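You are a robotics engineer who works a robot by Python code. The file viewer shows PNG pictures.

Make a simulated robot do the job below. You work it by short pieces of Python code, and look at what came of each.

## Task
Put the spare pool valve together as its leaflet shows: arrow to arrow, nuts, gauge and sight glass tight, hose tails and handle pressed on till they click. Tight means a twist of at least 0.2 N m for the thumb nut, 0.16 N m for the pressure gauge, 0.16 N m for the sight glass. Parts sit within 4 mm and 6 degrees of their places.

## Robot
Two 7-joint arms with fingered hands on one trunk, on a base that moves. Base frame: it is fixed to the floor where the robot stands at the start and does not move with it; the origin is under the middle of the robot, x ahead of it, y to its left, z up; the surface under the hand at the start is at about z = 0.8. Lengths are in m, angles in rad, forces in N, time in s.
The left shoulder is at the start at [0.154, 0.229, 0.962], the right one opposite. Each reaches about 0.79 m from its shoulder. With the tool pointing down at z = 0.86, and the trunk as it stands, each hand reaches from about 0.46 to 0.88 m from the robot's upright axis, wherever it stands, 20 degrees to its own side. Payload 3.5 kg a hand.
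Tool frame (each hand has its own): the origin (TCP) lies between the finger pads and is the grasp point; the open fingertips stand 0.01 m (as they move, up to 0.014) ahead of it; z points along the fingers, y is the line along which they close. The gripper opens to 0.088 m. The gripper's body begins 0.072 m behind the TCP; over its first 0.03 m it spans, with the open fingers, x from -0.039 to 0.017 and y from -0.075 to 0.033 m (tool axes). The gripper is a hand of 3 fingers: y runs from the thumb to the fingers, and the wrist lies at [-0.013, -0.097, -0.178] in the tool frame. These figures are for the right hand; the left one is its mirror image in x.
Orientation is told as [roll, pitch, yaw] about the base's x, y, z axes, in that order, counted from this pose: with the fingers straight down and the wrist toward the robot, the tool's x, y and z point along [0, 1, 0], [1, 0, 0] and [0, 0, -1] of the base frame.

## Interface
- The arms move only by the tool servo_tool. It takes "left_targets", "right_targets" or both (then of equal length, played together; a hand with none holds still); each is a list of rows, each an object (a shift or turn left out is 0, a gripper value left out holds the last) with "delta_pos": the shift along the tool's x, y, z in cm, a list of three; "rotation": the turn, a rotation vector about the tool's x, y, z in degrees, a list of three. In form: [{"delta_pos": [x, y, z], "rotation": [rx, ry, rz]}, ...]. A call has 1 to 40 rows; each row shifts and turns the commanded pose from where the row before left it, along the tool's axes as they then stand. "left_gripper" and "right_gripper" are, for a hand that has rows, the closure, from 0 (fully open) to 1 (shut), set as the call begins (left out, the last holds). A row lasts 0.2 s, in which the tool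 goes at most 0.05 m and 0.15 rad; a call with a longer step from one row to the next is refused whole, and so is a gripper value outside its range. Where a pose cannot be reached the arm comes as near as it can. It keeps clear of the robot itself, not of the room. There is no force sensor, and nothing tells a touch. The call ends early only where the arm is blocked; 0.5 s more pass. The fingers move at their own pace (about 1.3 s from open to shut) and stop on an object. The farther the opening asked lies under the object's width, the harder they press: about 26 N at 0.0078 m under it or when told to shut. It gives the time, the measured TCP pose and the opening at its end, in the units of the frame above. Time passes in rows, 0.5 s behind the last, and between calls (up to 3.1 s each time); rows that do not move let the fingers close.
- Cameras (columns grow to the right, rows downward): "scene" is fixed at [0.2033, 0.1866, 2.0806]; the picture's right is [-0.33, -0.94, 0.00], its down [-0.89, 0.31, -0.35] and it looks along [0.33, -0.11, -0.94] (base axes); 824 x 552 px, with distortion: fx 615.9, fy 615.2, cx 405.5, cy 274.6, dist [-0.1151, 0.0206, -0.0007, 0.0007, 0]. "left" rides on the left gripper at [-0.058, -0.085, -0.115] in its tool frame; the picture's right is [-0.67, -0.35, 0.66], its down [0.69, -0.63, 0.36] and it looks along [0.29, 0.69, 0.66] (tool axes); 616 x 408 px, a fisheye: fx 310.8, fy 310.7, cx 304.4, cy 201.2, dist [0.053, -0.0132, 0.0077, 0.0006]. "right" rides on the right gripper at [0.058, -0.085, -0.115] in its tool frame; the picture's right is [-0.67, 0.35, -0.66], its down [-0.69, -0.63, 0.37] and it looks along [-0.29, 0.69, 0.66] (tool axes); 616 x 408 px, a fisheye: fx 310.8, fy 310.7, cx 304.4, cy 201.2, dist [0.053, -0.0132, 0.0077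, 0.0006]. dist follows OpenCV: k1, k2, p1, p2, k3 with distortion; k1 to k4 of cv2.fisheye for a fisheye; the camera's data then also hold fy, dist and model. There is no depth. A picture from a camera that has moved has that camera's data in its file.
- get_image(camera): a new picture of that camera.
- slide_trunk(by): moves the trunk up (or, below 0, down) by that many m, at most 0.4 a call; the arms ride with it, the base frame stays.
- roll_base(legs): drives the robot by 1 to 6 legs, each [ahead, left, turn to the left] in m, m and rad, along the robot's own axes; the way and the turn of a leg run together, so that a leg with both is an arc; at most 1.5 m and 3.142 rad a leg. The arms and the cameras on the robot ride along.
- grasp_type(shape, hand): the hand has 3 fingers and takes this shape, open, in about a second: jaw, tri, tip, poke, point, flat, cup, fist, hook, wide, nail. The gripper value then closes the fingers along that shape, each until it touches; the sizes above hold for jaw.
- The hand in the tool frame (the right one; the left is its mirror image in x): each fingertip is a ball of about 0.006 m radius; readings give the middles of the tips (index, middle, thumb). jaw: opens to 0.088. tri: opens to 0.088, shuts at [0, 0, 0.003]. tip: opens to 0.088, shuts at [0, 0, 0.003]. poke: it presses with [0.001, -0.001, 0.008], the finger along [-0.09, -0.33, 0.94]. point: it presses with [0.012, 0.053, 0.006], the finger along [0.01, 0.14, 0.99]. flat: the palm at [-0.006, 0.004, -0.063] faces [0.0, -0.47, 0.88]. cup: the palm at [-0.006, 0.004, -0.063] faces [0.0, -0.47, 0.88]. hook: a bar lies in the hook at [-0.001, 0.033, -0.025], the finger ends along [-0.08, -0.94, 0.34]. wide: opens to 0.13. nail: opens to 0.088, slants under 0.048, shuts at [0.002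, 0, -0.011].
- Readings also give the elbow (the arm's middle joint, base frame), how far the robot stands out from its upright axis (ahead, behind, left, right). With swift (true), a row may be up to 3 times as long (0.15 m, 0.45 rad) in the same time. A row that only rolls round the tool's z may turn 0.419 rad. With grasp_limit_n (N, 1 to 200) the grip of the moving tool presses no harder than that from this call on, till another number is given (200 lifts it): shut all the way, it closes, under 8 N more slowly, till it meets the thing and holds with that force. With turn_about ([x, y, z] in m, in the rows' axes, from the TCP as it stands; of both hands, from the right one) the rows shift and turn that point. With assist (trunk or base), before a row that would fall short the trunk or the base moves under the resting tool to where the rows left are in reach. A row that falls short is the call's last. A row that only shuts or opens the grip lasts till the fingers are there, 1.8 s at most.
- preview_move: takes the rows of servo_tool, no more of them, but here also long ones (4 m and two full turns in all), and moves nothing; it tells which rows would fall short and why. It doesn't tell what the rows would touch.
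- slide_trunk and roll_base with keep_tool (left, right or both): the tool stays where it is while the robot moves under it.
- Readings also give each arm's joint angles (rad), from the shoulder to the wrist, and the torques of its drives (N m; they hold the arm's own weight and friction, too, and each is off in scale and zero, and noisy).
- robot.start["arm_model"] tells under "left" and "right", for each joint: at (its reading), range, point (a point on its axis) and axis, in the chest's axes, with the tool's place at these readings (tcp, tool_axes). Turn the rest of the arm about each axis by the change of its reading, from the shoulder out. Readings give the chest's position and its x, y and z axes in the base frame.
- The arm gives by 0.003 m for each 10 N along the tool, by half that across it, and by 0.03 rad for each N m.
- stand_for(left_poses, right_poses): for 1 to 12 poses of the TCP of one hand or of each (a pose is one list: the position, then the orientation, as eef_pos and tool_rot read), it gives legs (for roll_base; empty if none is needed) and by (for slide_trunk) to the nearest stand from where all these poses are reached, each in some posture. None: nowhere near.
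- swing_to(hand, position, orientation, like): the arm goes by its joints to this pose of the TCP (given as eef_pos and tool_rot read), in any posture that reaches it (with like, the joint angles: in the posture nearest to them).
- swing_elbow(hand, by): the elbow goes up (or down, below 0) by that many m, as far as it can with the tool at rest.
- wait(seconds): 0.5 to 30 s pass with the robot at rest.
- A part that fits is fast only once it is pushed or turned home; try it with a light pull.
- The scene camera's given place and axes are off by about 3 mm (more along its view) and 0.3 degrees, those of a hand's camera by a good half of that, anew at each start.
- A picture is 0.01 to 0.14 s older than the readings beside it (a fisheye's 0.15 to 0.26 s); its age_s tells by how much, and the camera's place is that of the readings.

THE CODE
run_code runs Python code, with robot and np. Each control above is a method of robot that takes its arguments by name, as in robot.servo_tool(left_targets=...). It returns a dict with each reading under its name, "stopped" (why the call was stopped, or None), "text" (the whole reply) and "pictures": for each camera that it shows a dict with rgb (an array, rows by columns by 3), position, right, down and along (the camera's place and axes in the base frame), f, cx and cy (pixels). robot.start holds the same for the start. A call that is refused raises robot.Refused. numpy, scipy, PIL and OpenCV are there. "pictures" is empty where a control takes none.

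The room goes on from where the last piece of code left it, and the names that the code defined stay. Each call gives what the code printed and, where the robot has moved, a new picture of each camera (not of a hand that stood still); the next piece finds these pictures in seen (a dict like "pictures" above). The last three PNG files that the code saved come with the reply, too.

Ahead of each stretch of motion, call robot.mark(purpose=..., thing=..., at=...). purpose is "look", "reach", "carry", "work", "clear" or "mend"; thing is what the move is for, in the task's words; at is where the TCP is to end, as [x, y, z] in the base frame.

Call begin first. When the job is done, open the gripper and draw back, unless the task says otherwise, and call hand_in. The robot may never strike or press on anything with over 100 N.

Request:
begin()

```text
The code runs in /workdir/runs/start0.
t: 0.0
left_eef_pos: [0.5345, 0.077, 1.14]
left_tool_rot: [0.001, 0.0, 0.0]
left_grip_width: 0.0878
left_shape: jaw
left_fingertips: [[-0.0055, 0.0492, 0.0018], [0.0084, 0.0503, 0.0029], [-0.0008, -0.05, 0.0009]]
left_joint angles: [2.744, 0.986, -1.292, 1.457, 2.515, -2.265, 1.897]
left_joint torques: [9.79, 1.96, 3.47, -4.11, -0.32, 0.1, 0.23]
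left_elbow: [0.3502, 0.3243, 1.1744]
right_eef_pos: [0.465, -0.3128, 1.1108]
right_tool_rot: [0.001, 0.002, -0.001]
right_grip_width: 0.0874
right_shape: jaw
right_fingertips: [[0.0051, 0.0492, 0.0025], [-0.0091, 0.0492, 0.003], [-0.0002, -0.0507, 0.0004]]
right_joint angles: [2.339, 1.658, -0.798, 1.82, 2.796, -2.573, 1.81]
right_joint torques: [6.9, -0.79, 5.34, -1.5, -0.29, -0.08, -0.04]
right_elbow: [0.265, -0.4847, 1.0788]
trunk travel left (down, up): [-0.05, 0.405]
robot x, y, heading: [-0.0007, -0.0022, 0.005]
stands out: [0.598, 0.247, 0.389, 0.557]
chest position: [0.1, -0.0013, 0.9459]
chest axes: [[0.908, 0.0004, -0.4189], [0.0, 1.0, 0.0009], [0.4189, -0.0008, 0.908]]
at 0 s; pictures: scene, right, left
```

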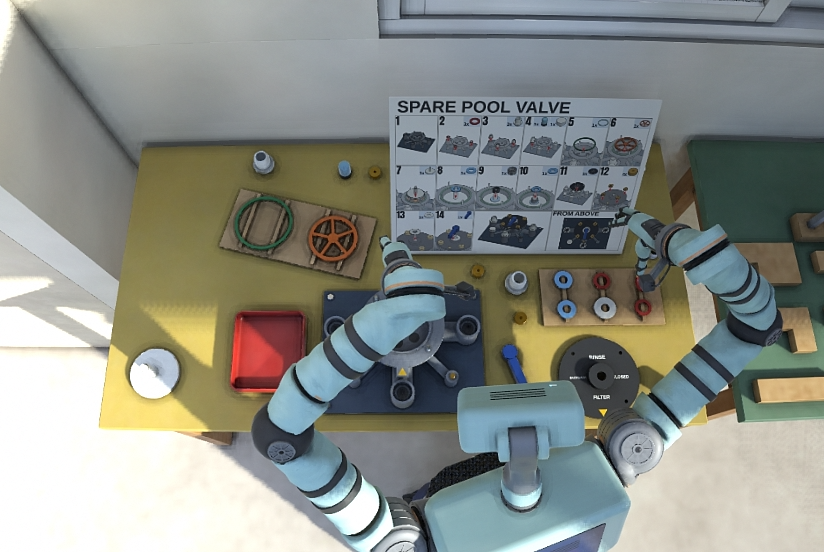

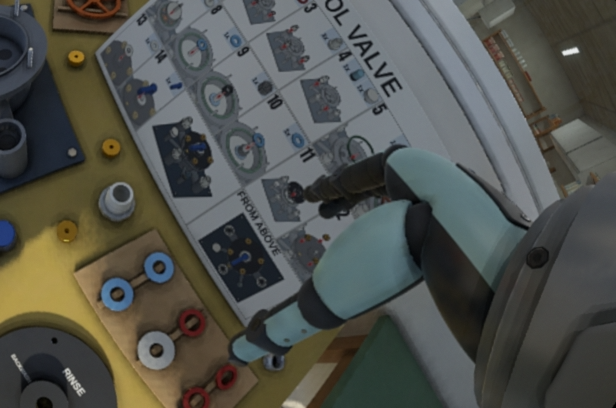

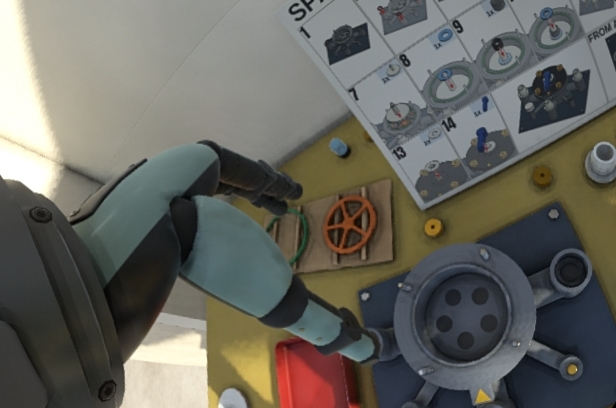

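```python
import cv2, os, json
from PIL import Image
print(robot.start.keys())
P=robot.start['pictures']
for k,v in P.items():
    print(k,{a:(b if a!='rgb' else b.shape) for a,b in v.items()})
def crop(img,box,s,name):
    x0,y0,x1,y1=box
    im=Image.fromarray(img[y0:y1,x0:x1]).resize((int((x1-x0)*s),int((y1-y0)*s)),Image.LANCZOS)
    im.save(name)
crop(P['scene']['rgb'],(380,90,670,260),5,'a.png')
crop(P['scene']['rgb'],(100,130,400,430),4,'b.png')
crop(P['scene']['rgb'],(400,220,700,430),5,'c.png')
print(robot.start['arm_model'])
print(os.listdir('.'))
```

```text
dict_keys(['stopped', 'text', 't', 'left_eef_pos', 'left_tool_rot', 'left_grip_width', 'left_shape', 'left_fingertips', 'left_joint angles', 'left_joint torques', 'left_elbow', 'right_eef_pos', 'right_tool_rot', 'right_grip_width', 'right_shape', 'right_fingertips', 'right_joint angles', 'right_joint torques', 'right_elbow', 'trunk travel left (down, up)', 'robot x, y, heading', 'stands out', 'chest position', 'chest axes', 'pictures', 'arm_model'])
scene {'position': array([0.2033, 0.1866, 2.0806]), 'right': array([-0.3278, -0.9447,  0.    ]), 'down': array([-0.8859,  0.3074, -0.3474]), 'along': array([ 0.3282, -0.1139, -0.9377]), 'f': 615.9, 'cx': 405.5, 'cy': 274.6, 'fy': 615.2, 'dist': array([-0.1151,  0.0206, -0.0007,  0.0007,  0.    ]), 'model': 'radial', 'age_s': 0.079, 'rgb': (552, 824, 3)}
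right {'position': array([ 0.3796, -0.2542,  1.2263]), 'right': array([ 0.3488, -0.6703,  0.655 ]), 'down': array([-0.6295, -0.6853, -0.3661]), 'along': array([ 0.6943, -0.2846, -0.661 ]), 'f': 310.8, 'cx': 304.4, 'cy': 201.2, 'fy': 310.7, 'dist': array([ 0.053 , -0.0132,  0.0077,  0.0006]), 'model': 'fisheye', 'age_s': 0.235, 'rgb': (408, 616, 3)}
left {'position': array([0.4498, 0.0193, 1.2573]), 'right': array([-0.3492, -0.6703, -0.6548]), 'down': array([-0.6306,  0.6849, -0.3649]), 'along': array([ 0.6931,  0.2855, -0.6619]), 'f': 310.8, 'cx': 304.4, 'cy': 201.2, 'fy': 310.7, 'dist': array([ 0.053 , -0.0132,  0.0077,  0.0006]), 'model': 'fisheye', 'age_s': 0.249, 'rgb': (408, 616, 3)}
{'left': {'at': [2.74418, 0.98663, -1.29172, 1.45805, 2.51554, -2.26526, 1.89665], 'range': [[-1.15192, 2.96706], [-0.40143, 2.56563], [-2.56563, 2.56563], [0.03491, 2.51327], [-2.86234, 2.86234], [-2.86234, 2.86234], [-3.00197, 3.00197]], 'point': [[0.0344, 0.1739, 0.0015], [0.042, 0.23, 0.038], [0.0686, 0.2657, 0.1166], [0.1303, 0.3229, 0.312], [0.14, 0.2587, 0.3827], [0.1425, 0.0921, 0.4828], [0.1911, 0.092, 0.457]], 'axis': [[0.0011, -0.9556, -0.2947], [-0.9239, -0.1137, 0.3654], [-0.2953, -0.3955, -0.8697], [0.9552, -0.1417, -0.2599], [-0.0129, 0.8573, -0.5147], [-0.8267, 0.277, -0.4897], [-0.8829, 0.0007, 0.4696]], 'slides': [False, False, False, False, False, False, False], 'tcp': [0.3054, 0.0792, 0.3626], 'tool_axes': [[0.0003, 1.0, -0.0009], [0.9064, 0.0001, 0.4225], [0.4225, -0.001, -0.9064]]}, 'right': {'at': [2.33857, 1.65754, -0.79692, 1.82038, 2.79567, -2.57192, 1.8106], 'range': [[-1.15192, 2.96706], [-0.40143, 2.56563], [-2.56563, 2.56563], [0.03491, 2.51327], [-2.86234, 2.86234], [-2.86234, 2.86234], [-3.00197, 3.00197]], 'point': [[0.0343, -0.1722, 0.0017], [0.0484, -0.2296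, 0.0341], [0.062, -0.31, 0.073], [0.0939, -0.4849, 0.1898], [0.096, -0.4478, 0.2782], [0.0913, -0.3227, 0.4269], [0.1399, -0.3228, 0.4011]], 'axis': [[-0.0018, -0.9551, 0.2963], [0.6977, -0.2134, -0.6838], [0.1498, -0.89, 0.4307], [-0.9886, -0.129, 0.0773], [-0.0242, 0.6436, 0.765], [0.8369, 0.2055, 0.5074], [0.8827, -0.0007, -0.4699]], 'slides': [False, False, False, False, False, False, False], 'tcp': [0.2542, -0.3102, 0.3066], 'tool_axes': [[0.0005, 1.0, -0.0005], [0.9065, -0.0003, 0.4222], [0.4222, -0.0006, -0.9065]]}}
['now.json', '.link', '.new', 'a.png', '.mark', 'c.png', '.shown', 'printed.txt', 'pics', 'b.png']
at 0 s; pictures: a.png, b.png, c.png
```

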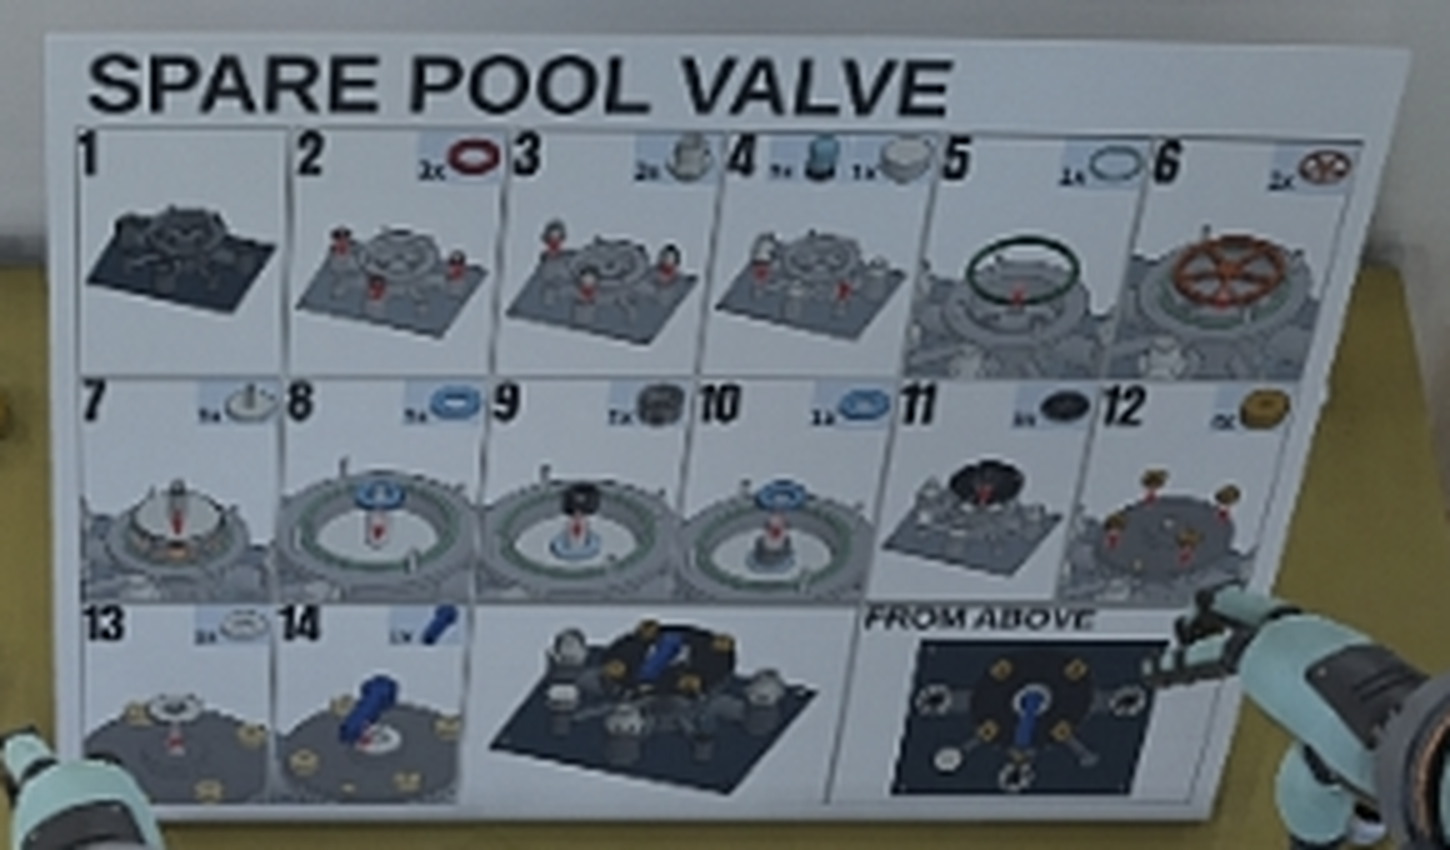

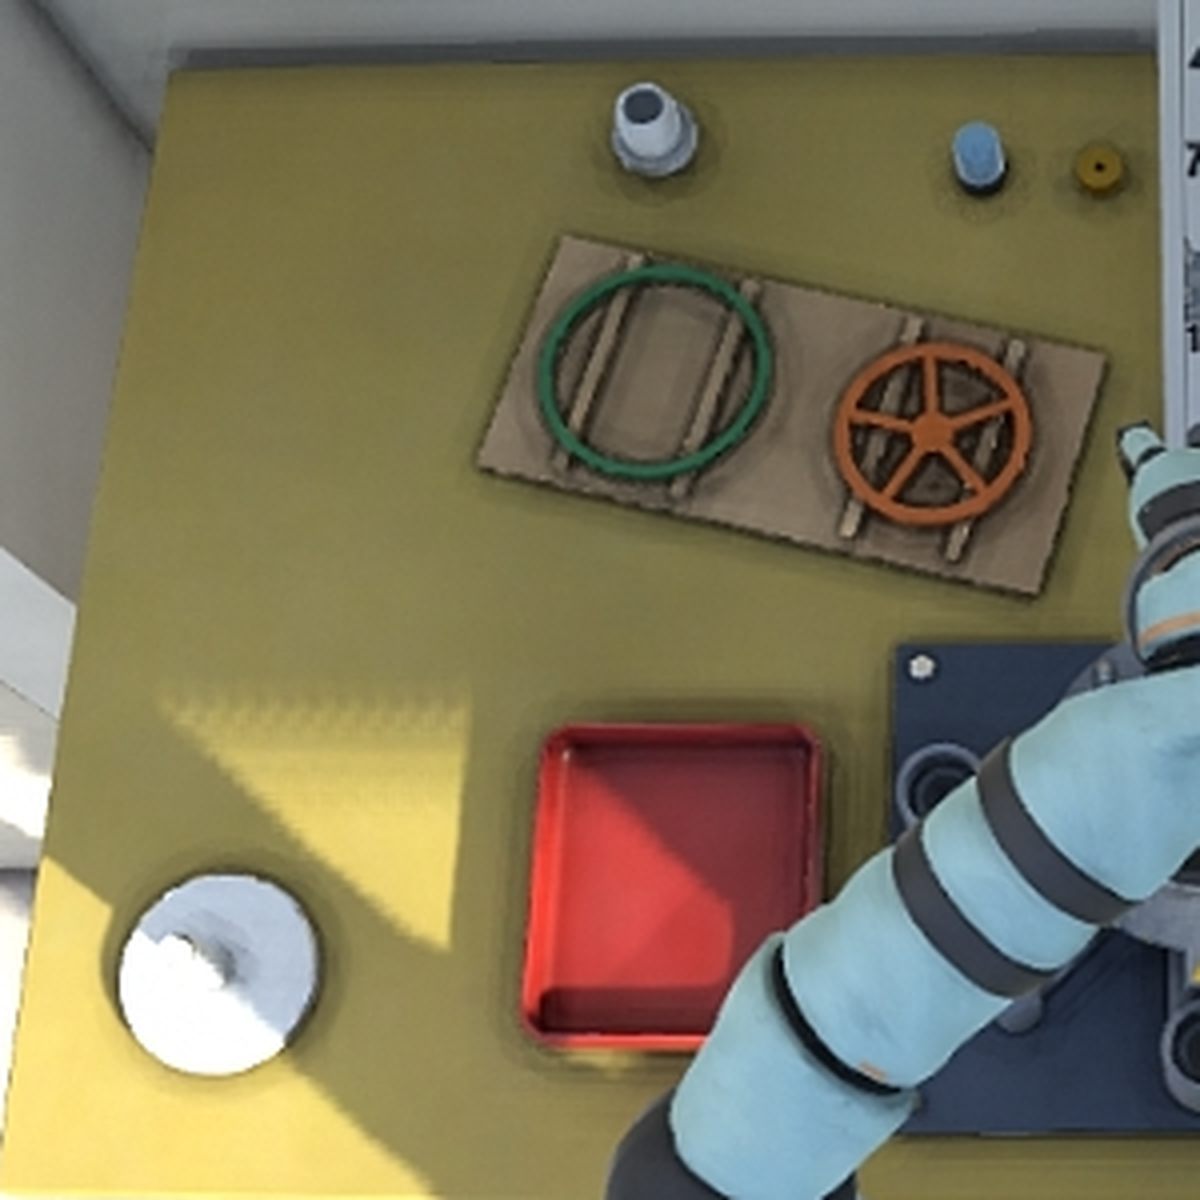

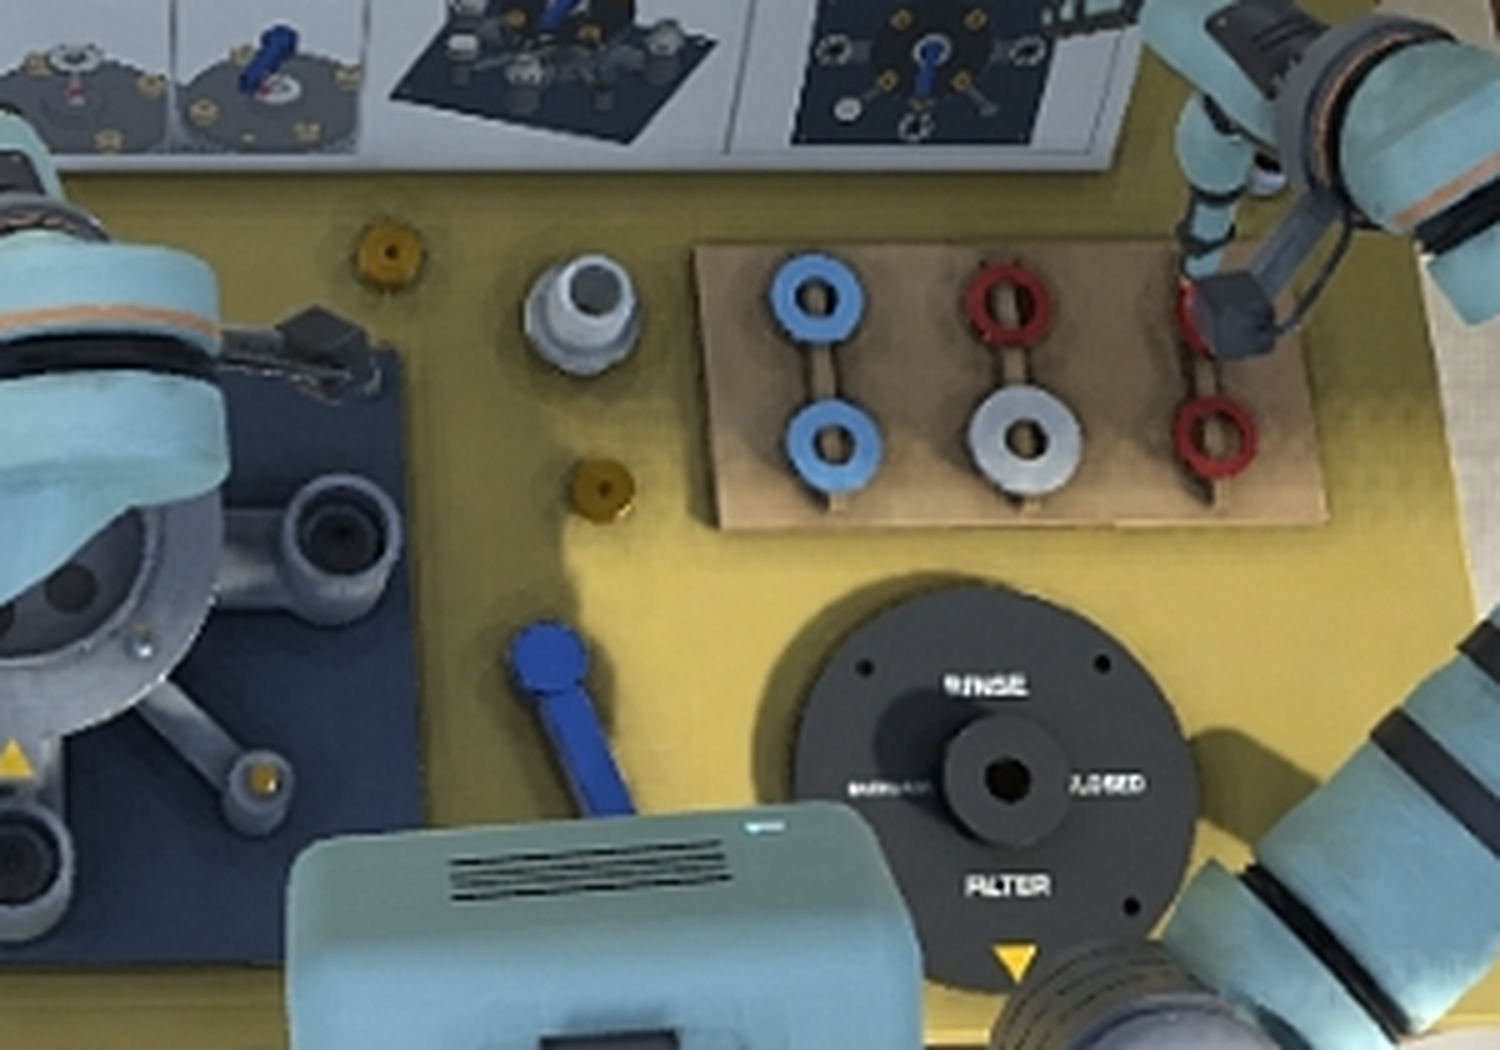

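```python
from scipy.spatial.transform import Rotation as Rot
np.set_printoptions(precision=4,suppress=True,linewidth=160)
def camK(c): return np.array([[c['f'],0,c['cx']],[0,c['fy'],c['cy']],[0,0,1.]])
def camR(c):
    M=np.array([c['right'],c['down'],c['along']]).T
    U,_,Vt=np.linalg.svd(M); return U@Vt
def ray(c,uv):
    uv=np.array(uv,float).reshape(-1,1,2)
    if c['model']=='fisheye':
        n=cv2.fisheye.undistortPoints(uv,camK(c),np.array(c['dist'],float))
    else:
        n=cv2.undistortPointsIter(uv,camK(c),np.array(c['dist'],float),None,None,(3,50,1e-10))
    n=n.reshape(-1,2); d=np.c_[n,np.ones(len(n))]@camR(c).T
    return d/np.linalg.norm(d,axis=1,keepdims=True)
def onz(c,uv,z):
    d=ray(c,uv); p=np.array(c['position'])
    r=p+d*((z-p[2])/d[:,2:3])
    return r[0] if len(r)==1 else r
def proj(c,X):
    X=np.array(X,float).reshape(-1,3)
    Y=(X-c['position'])@camR(c)
    if c['model']=='fisheye':
        r=np.hypot(Y[:,0],Y[:,1])+1e-12; th=np.arctan2(r,Y[:,2]); k=c['dist']
        td=th*(1+k[0]*th**2+k[1]*th**4+k[2]*th**6+k[3]*th**8)
        uv=np.c_[c['f']*td*Y[:,0]/r+c['cx'],c['fy']*td*Y[:,1]/r+c['cy']]
    else:
        x=Y[:,0]/Y[:,2];y=Y[:,1]/Y[:,2];k1,k2,p1,p2,k3=c['dist'];r2=x*x+y*y
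        s=1+k1*r2+k2*r2**2+k3*r2**3
        xd=x*s+2*p1*x*y+p2*(r2+2*x*x); yd=y*s+p1*(r2+2*y*y)+2*p2*x*y
        uv=np.c_[c['f']*xd+c['cx'],c['fy']*yd+c['cy']]
    return uv[0] if len(uv)==1 else uv
def tri(obs):
    A=np.zeros((3,3));b=np.zeros(3)
    for c,uv in obs:
        d=ray(c,uv)[0];M=np.eye(3)-np.outer(d,d);A+=M;b+=M@c['position']
    X=np.linalg.solve(A,b)
    return X,[np.round(proj(c,X)-uv,1) for c,uv in obs]
def avg(cam,n=6):
    ims=[];c=None
    for i in range(n):
        c=robot.get_image(camera=cam)['pictures'][cam]; ims.append(c['rgb'].astype(np.float32))
    c=dict(c); c['rgb']=np.clip(np.mean(ims,0)+.5,0,255).astype(np.uint8); return c
def ortho(c,z,xr,yr,res=0.0005,name=None,grid=0.02,gain=1.0):
    # top view: up = +x, left = +y
    xs=np.arange(xr[1],xr[0],-res); ys=np.arange(yr[1],yr[0],-res)
    X,Y=np.meshgrid(xs,ys,indexing='ij')
    uv=proj(c,np.c_[X.ravel(),Y.ravel(),np.full(X.size,z)]).reshape(X.shape+(2,)).astype(np.float32)
    im=cv2.remap(c['rgb'],uv[...,0],uv[...,1],cv2.INTER_CUBIC)
    if gain!=1: im=np.clip(255*(im/255.)**(1/gain),0,255).astype(np.uint8)
    if grid:
        for x in np.arange(np.ceil(xr[0]/grid)*grid,xr[1],grid):
            r=int(round((xr[1]-x)/res)); cv2.line(im,(0,r),(10,r),(255,255,0),1); cv2.putText(im,'%.3f'%x,(12,r+4),0,0.4,(255,255,0),1)
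            for y in np.arange(np.ceil(yr[0]/grid)*grid,yr[1],grid):
                cc=int(round((yr[1]-y)/res)); cv2.circle(im,(cc,r),1,(255,255,0),-1)
        for y in np.arange(np.ceil(yr[0]/grid)*grid,yr[1],grid):
            cc=int(round((yr[1]-y)/res)); cv2.line(im,(cc,0),(cc,10),(255,255,0),1); cv2.putText(im,'%.3f'%y,(cc-18,22),0,0.35,(255,255,0),1)
    if name: Image.fromarray(im).save(name)
    return im
def zoom(c,box,s,name,gain=1.0,step=20,pts=None):
    x0,y0,x1,y1=box
    img=c['rgb'] if isinstance(c,dict) else c
    M=np.array([[s,0,-x0*s],[0,s,-y0*s]],float)
    im=cv2.warpAffine(img,M,(int((x1-x0)*s),int((y1-y0)*s)),flags=cv2.INTER_CUBIC)
    if gain!=1: im=np.clip(255*(im/255.)**(1/gain),0,255).astype(np.uint8)
    if step:
        for u in range(int(np.ceil(x0/step)*step),x1,step):
            cv2.line(im,(int((u-x0)*s),0),(int((u-x0)*s),8),(255,255,0),1); cv2.putText(im,str(u),(int((u-x0)*s)-12,20),0,0.4,(255,255,0),1)
        for v in range(int(np.ceil(y0/step)*step),y1,step):
            cv2.line(im,(0,int((v-y0)*s)),(8,int((v-y0)*s)),(255,255,0),1); cv2.putText(im,str(v),(10,int((v-y0)*s)+4),0,0.4,(255,255,0),1)
    if pts is not None:
        for p in np.array(pts).reshape(-1,2):
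            cv2.circle(im,(int(round((p[0]-x0)*s)),int(round((p[1]-y0)*s))),1,(255,0,255),-1)
    Image.fromarray(im).save(name)
S0=avg('scene');L0=avg('left');R0=avg('right')
zoom(L0,(260,0,616,408),3.5,'a.png',1.3)
zoom(R0,(0,0,360,408),3.5,'b.png',1.3)
zoom(S0,(380,90,670,260),5,'c.png',1.3)
```

```text
at 0 s; pictures: a.png, b.png, c.png
```

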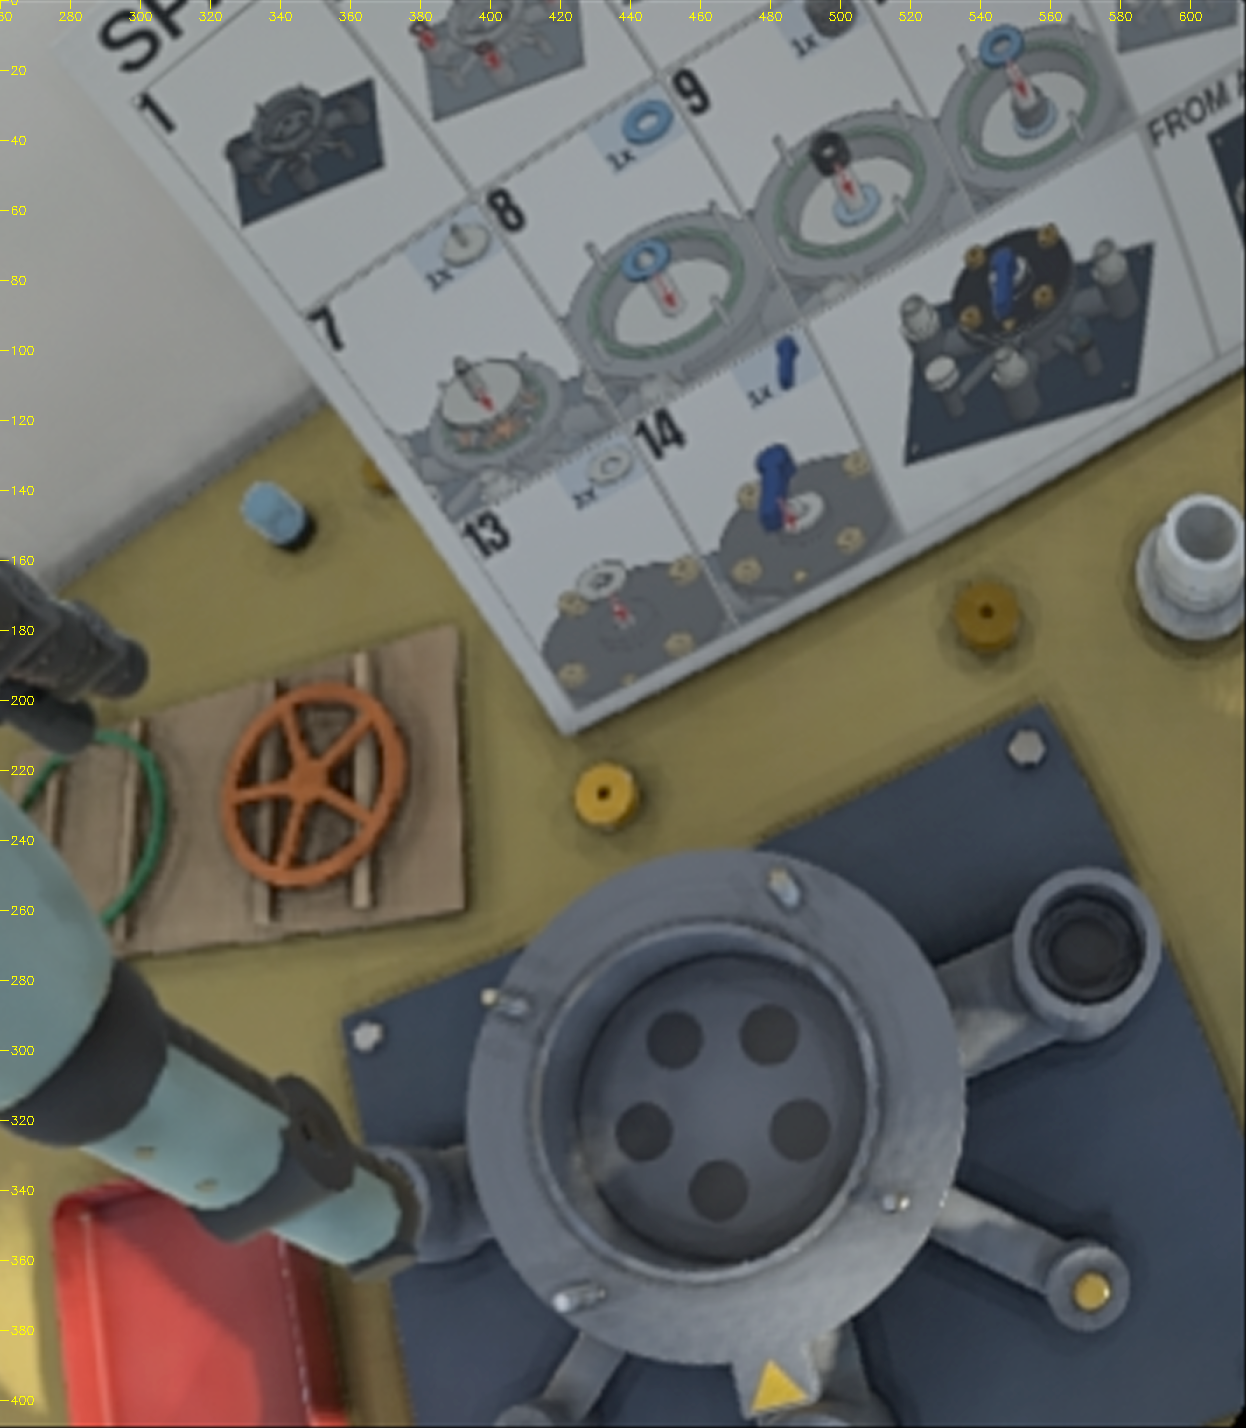

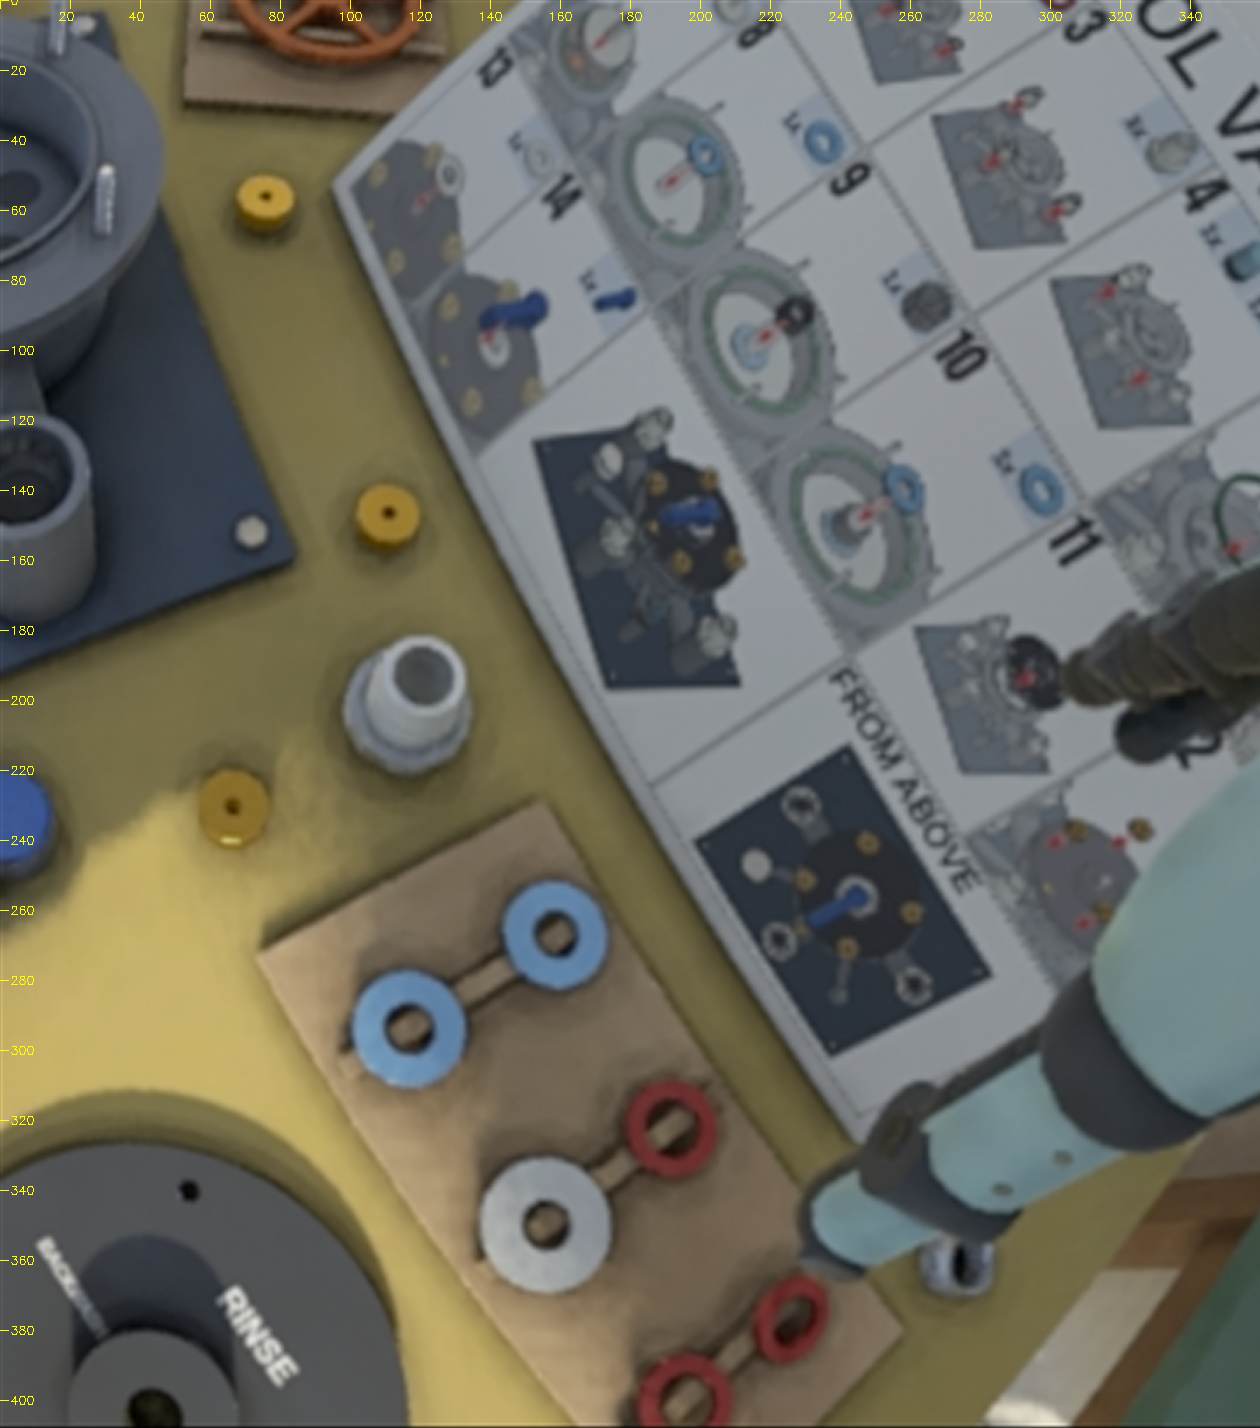

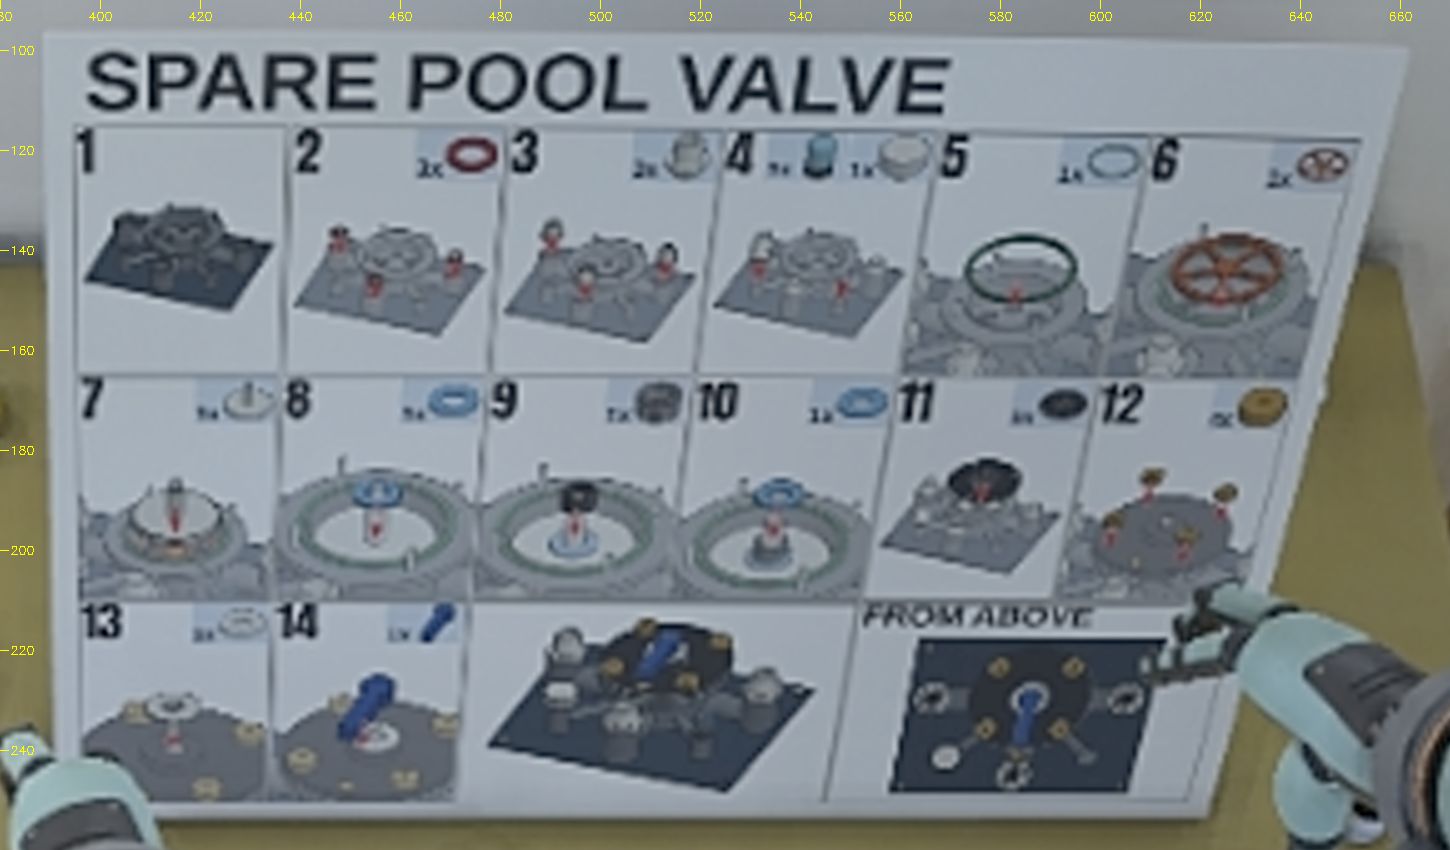

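```python
ortho(S0,0.8,(0.1,1.15),(-0.7,0.85),0.001,'a.png',0.05,1.2)
zoom(S0,(560,200,824,460),5,'b.png',1.3)
zoom(S0,(220,270,520,450),5,'c.png',1.3)
```

```text
at 0 s; pictures: a.png, b.png, c.png
```

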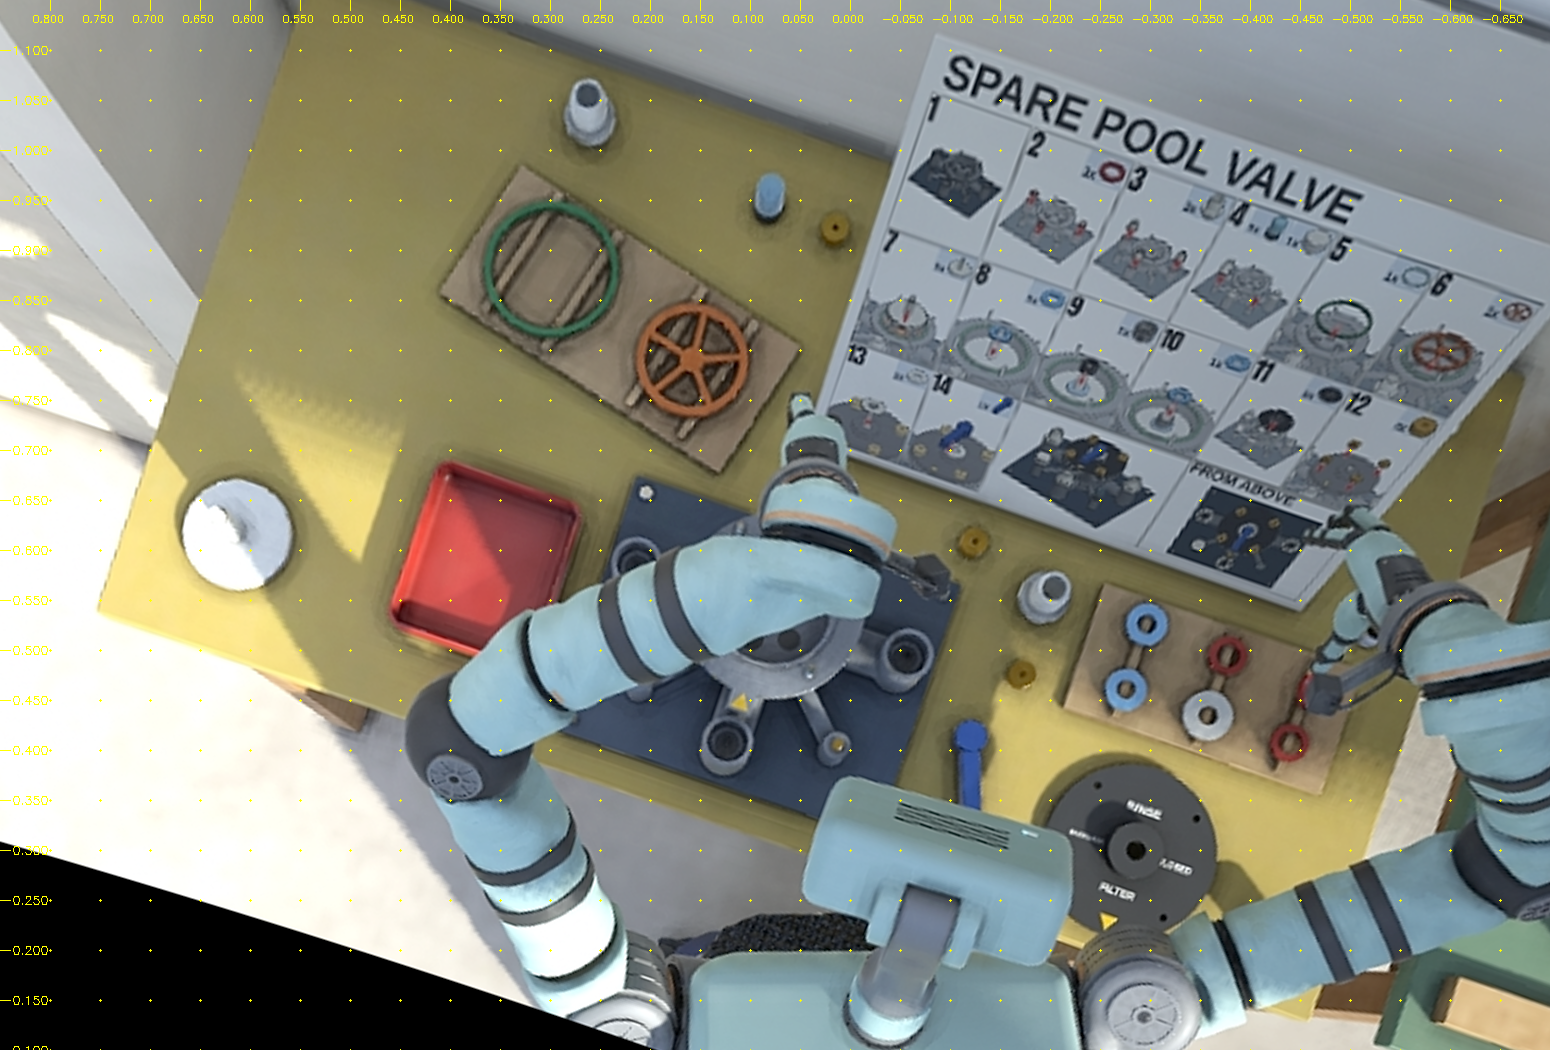

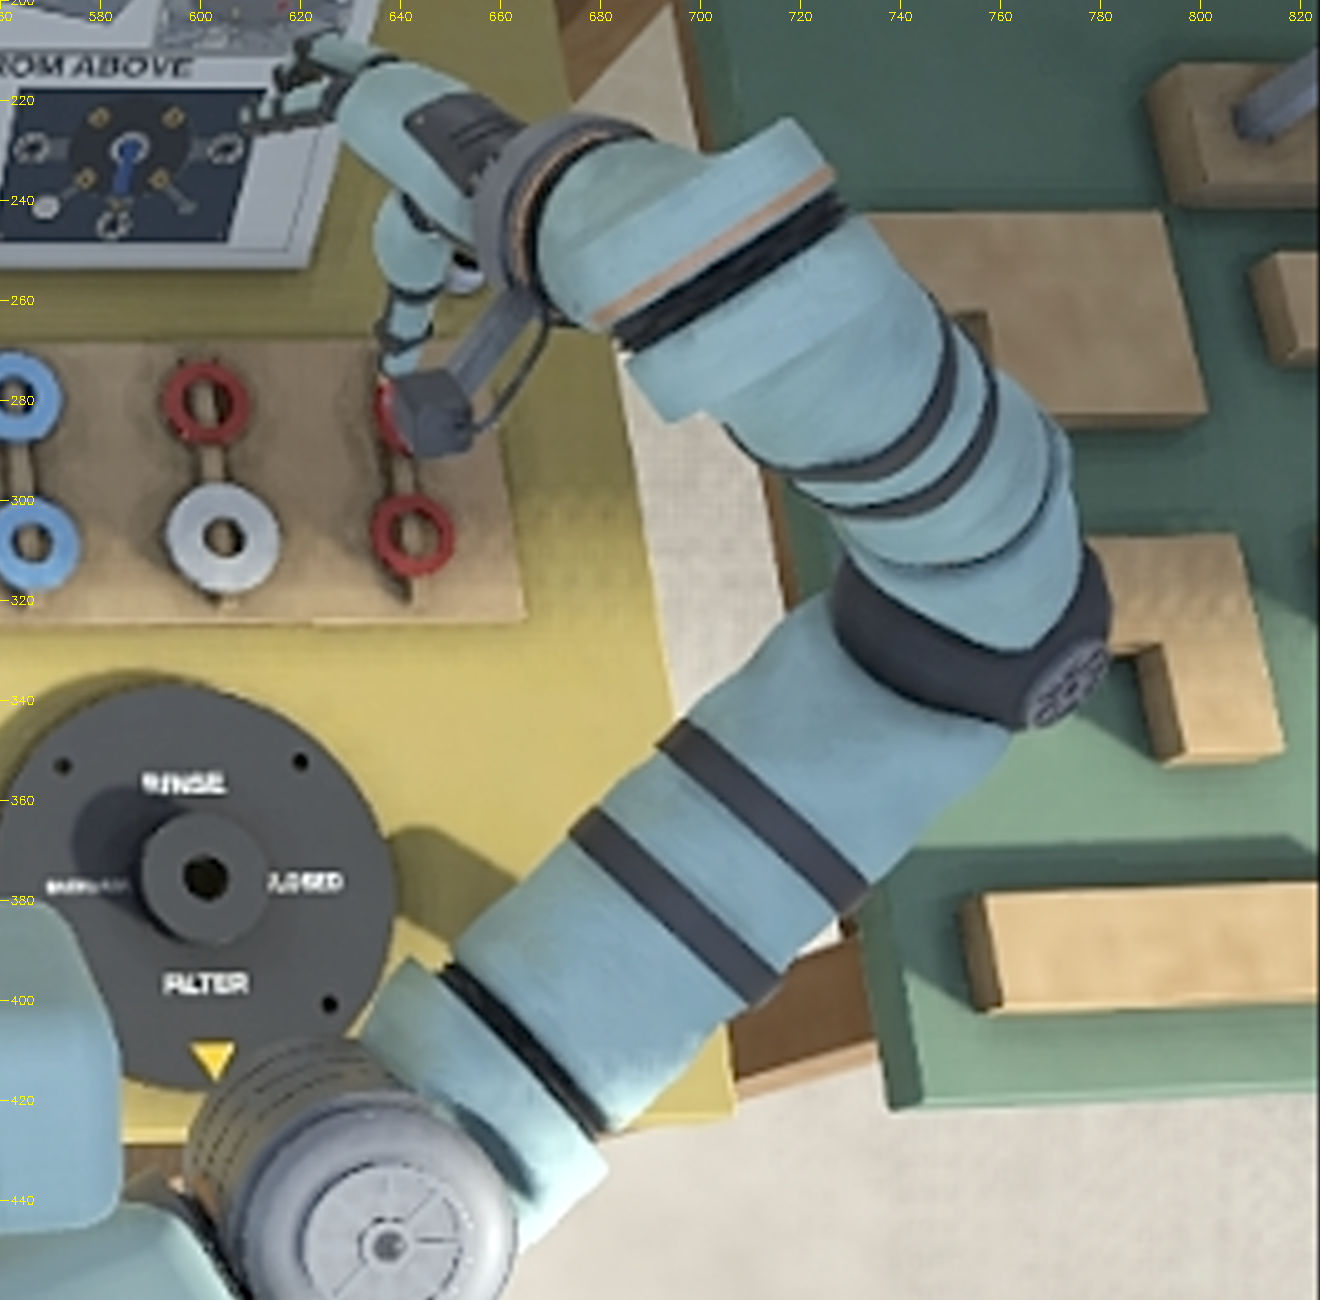

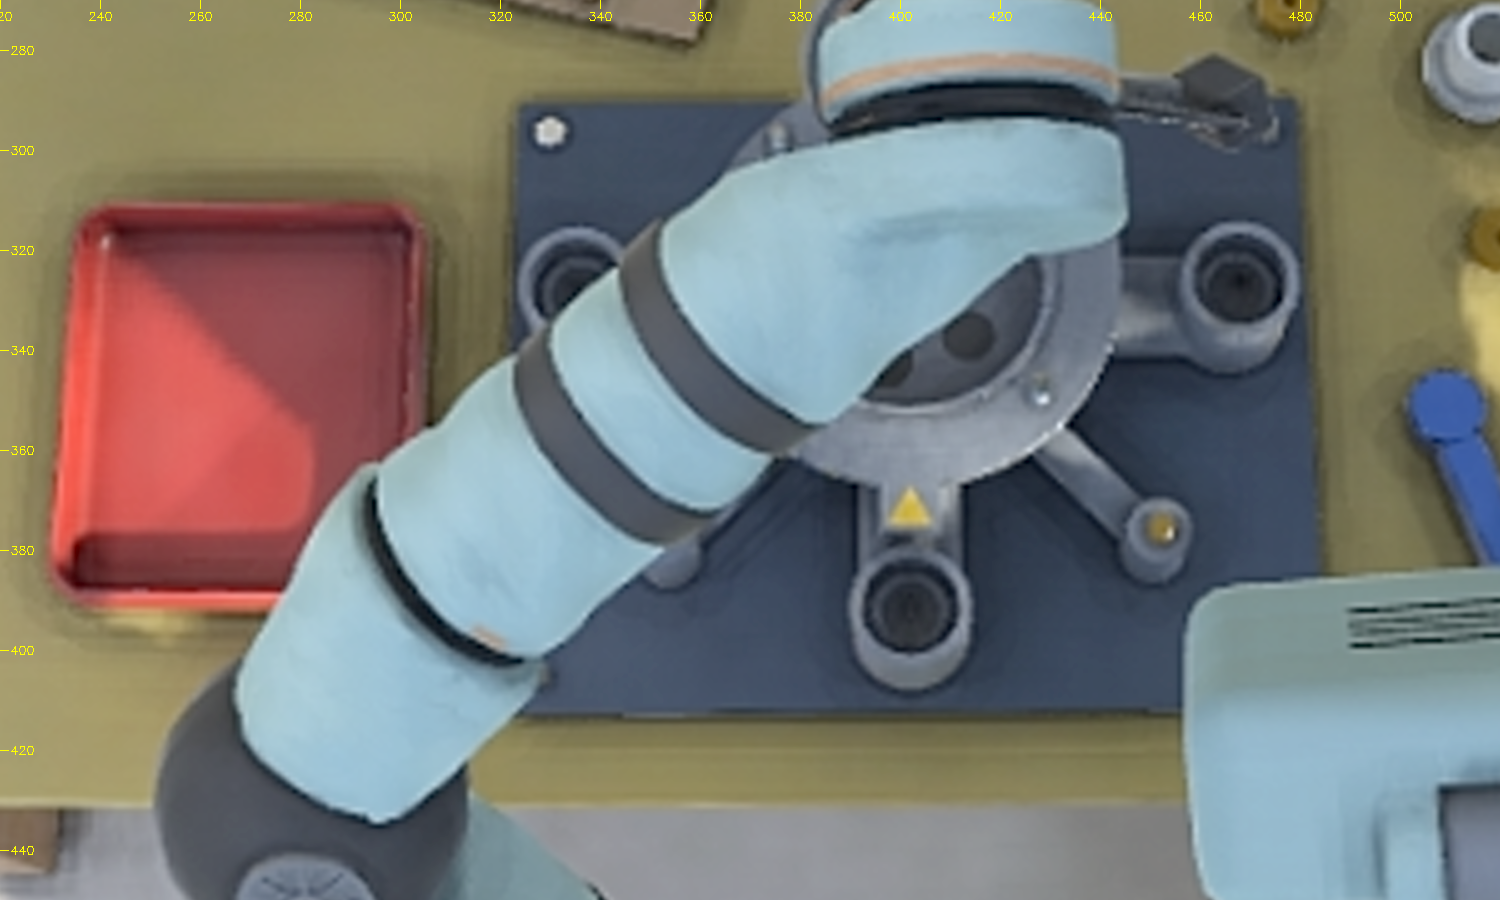

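```python
obs={
'nutA':[(L0,(432.3,226.6)),(R0,(75.7,56))],
'nutB':[(S0,(478.0,270.2)),(L0,(541.7,174.6)),(R0,(111,146.3))],
'nutC':[(S0,(520.4,317.5)),(R0,(66.5,230.3))],
'tail1':[(S0,(518.6,278.2)),(L0,(603.5,152)),(R0,(121,193.5))],
'portR':[(S0,(467.8,326.4)),(L0,(570.7,269.3))],
'boltFR':[(L0,(553,213.4)),(R0,(71.7,152))],
'boltFL':[(S0,(329.8,296.2)),(L0,(364.7,296))],
'sgstud':[(S0,(452.2,375.6)),(L0,(571.8,369))],
'spider':[(S0,(333,237.7)),(L0,(349,221.5))],
'blue1':[(S0,(563.2,279.5)),(R0,(158.5,267))],
'blue2':[(S0,(566.4,308.8)),(R0,(117,293.7))],
'white':[(S0,(604.6,307.6)),(R0,(156,350))],
'red1':[(S0,(601.3,280.8)),(R0,(192,322.3))],
'lidhole':[(S0,(601.2,375.7)),(R0,(44,403))],
'lidFL':[(S0,(572.6,353.1)),(R0,(54,340))],
'studFR':[(L0,(482.5,251)),(R0,(30.5,49))],
'studNR':[(S0,(428.2,348.6)),(L0,(517.7,343.5))],
'arrow':[(S0,(402,372.2)),(L0,(482,397))],
'sgtop':[(S0,(344.4,166)),(L0,(335,143.5))],
'leafBL':[(S0,(390.5,253.5)),(L0,(422.5,209.5)),(R0,(95,54))],
}
for k,o in obs.items():
    X,r=tri(o);print(k,X,[list(a) for a in r])
zoom(R0,(200,0,616,408),3,'a.png',1.3)
zoom(L0,(0,0,400,408),3,'b.png',1.3)
```

```text
nutA [0.6713 0.0442 0.8112] [[np.float64(0.3), np.float64(0.6)], [np.float64(0.6), np.float64(-0.3)]]
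nutB [ 0.6062 -0.1246  0.8119] [[np.float64(0.9), np.float64(-1.0)], [np.float64(-0.2), np.float64(2.0)], [np.float64(-0.0), np.float64(-0.3)]]
nutC [ 0.4756 -0.1708  0.8042] [[np.float64(-0.1), np.float64(-0.3)], [np.float64(-0.4), np.float64(0.4)]]
tail1 [ 0.5498 -0.1924  0.8471] [[np.float64(1.1), np.float64(-1.2)], [np.float64(0.1), np.float64(2.7)], [np.float64(-0.1), np.float64(-0.8)]]
portR [ 0.4844 -0.0509  0.8459] [[np.float64(1.3), np.float64(-0.4)], [np.float64(-1.9), np.float64(1.6)]]
boltFR [ 0.5564 -0.0956  0.8104] [[np.float64(0.4), np.float64(0.7)], [np.float64(0.6), np.float64(-0.4)]]
boltFL [0.6599 0.204  0.8008] [[np.float64(-0.0), np.float64(-0.9)], [np.float64(0.5), np.float64(1.1)]]
sgstud [0.397  0.0179 0.8505] [[np.float64(0.9), np.float64(0.1)], [np.float64(-1.5), np.float64(0.4)]]
spider [0.7877 0.1547 0.8132] [[np.float64(0.8), np.float64(-1.8)], [np.float64(0.0), np.float64(2.4)]]
blue1 [ 0.5232 -0.2931  0.8101] [[np.float64(-0.0), np.float64(-0.2)], [np.float64(-0.2), np.float64(0.2)]]
blue2 [ 0.4591 -0.2725  0.8082] [[np.float64(-0.0), np.float64(-0.1)], [np.float64(-0.1), np.float64(0.2)]]
white [ 0.4334 -0.3555  0.8044] [[np.float64(0.1), np.float64(0.2)], [np.float64(0.1), np.float64(-0.3)]]
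red1 [ 0.495  -0.3783  0.7978] [[np.float64(-0.0), np.float64(-0.2)], [np.float64(-0.2), np.float64(0.2)]]
lidhole [ 0.2988 -0.2792  0.8158] [[np.float64(-0.4), np.float64(-0.2)], [np.float64(0.1), np.float64(0.8)]]
lidFL [ 0.3647 -0.2468  0.8024] [[np.float64(0.0), np.float64(0.0)], [np.float64(0.0), np.float64(-0.1)]]
studFR [0.5581 0.0133 0.9105] [[np.float64(0.0), np.float64(0.0)], [np.float64(0.0), np.float64(-0.0)]]
studNR [0.4597 0.0479 0.8749] [[np.float64(0.8), np.float64(0.4)], [np.float64(-1.5), np.float64(-0.2)]]
arrow [0.4329 0.1136 0.8714] [[np.float64(0.3), np.float64(0.2)], [np.float64(-0.7), np.float64(-0.2)]]
sgtop [0.9369 0.0787 0.8426] [[np.float64(1.0), np.float64(-1.0)], [np.float64(-0.5), np.float64(1.5)]]
leafBL [0.7147 0.0422 0.7945] [[np.float64(1.2), np.float64(-1.3)], [np.float64(-0.9), np.float64(2.2)], [np.float64(-0.0), np.float64(0.2)]]
at 0 s; pictures: a.png, b.png
```

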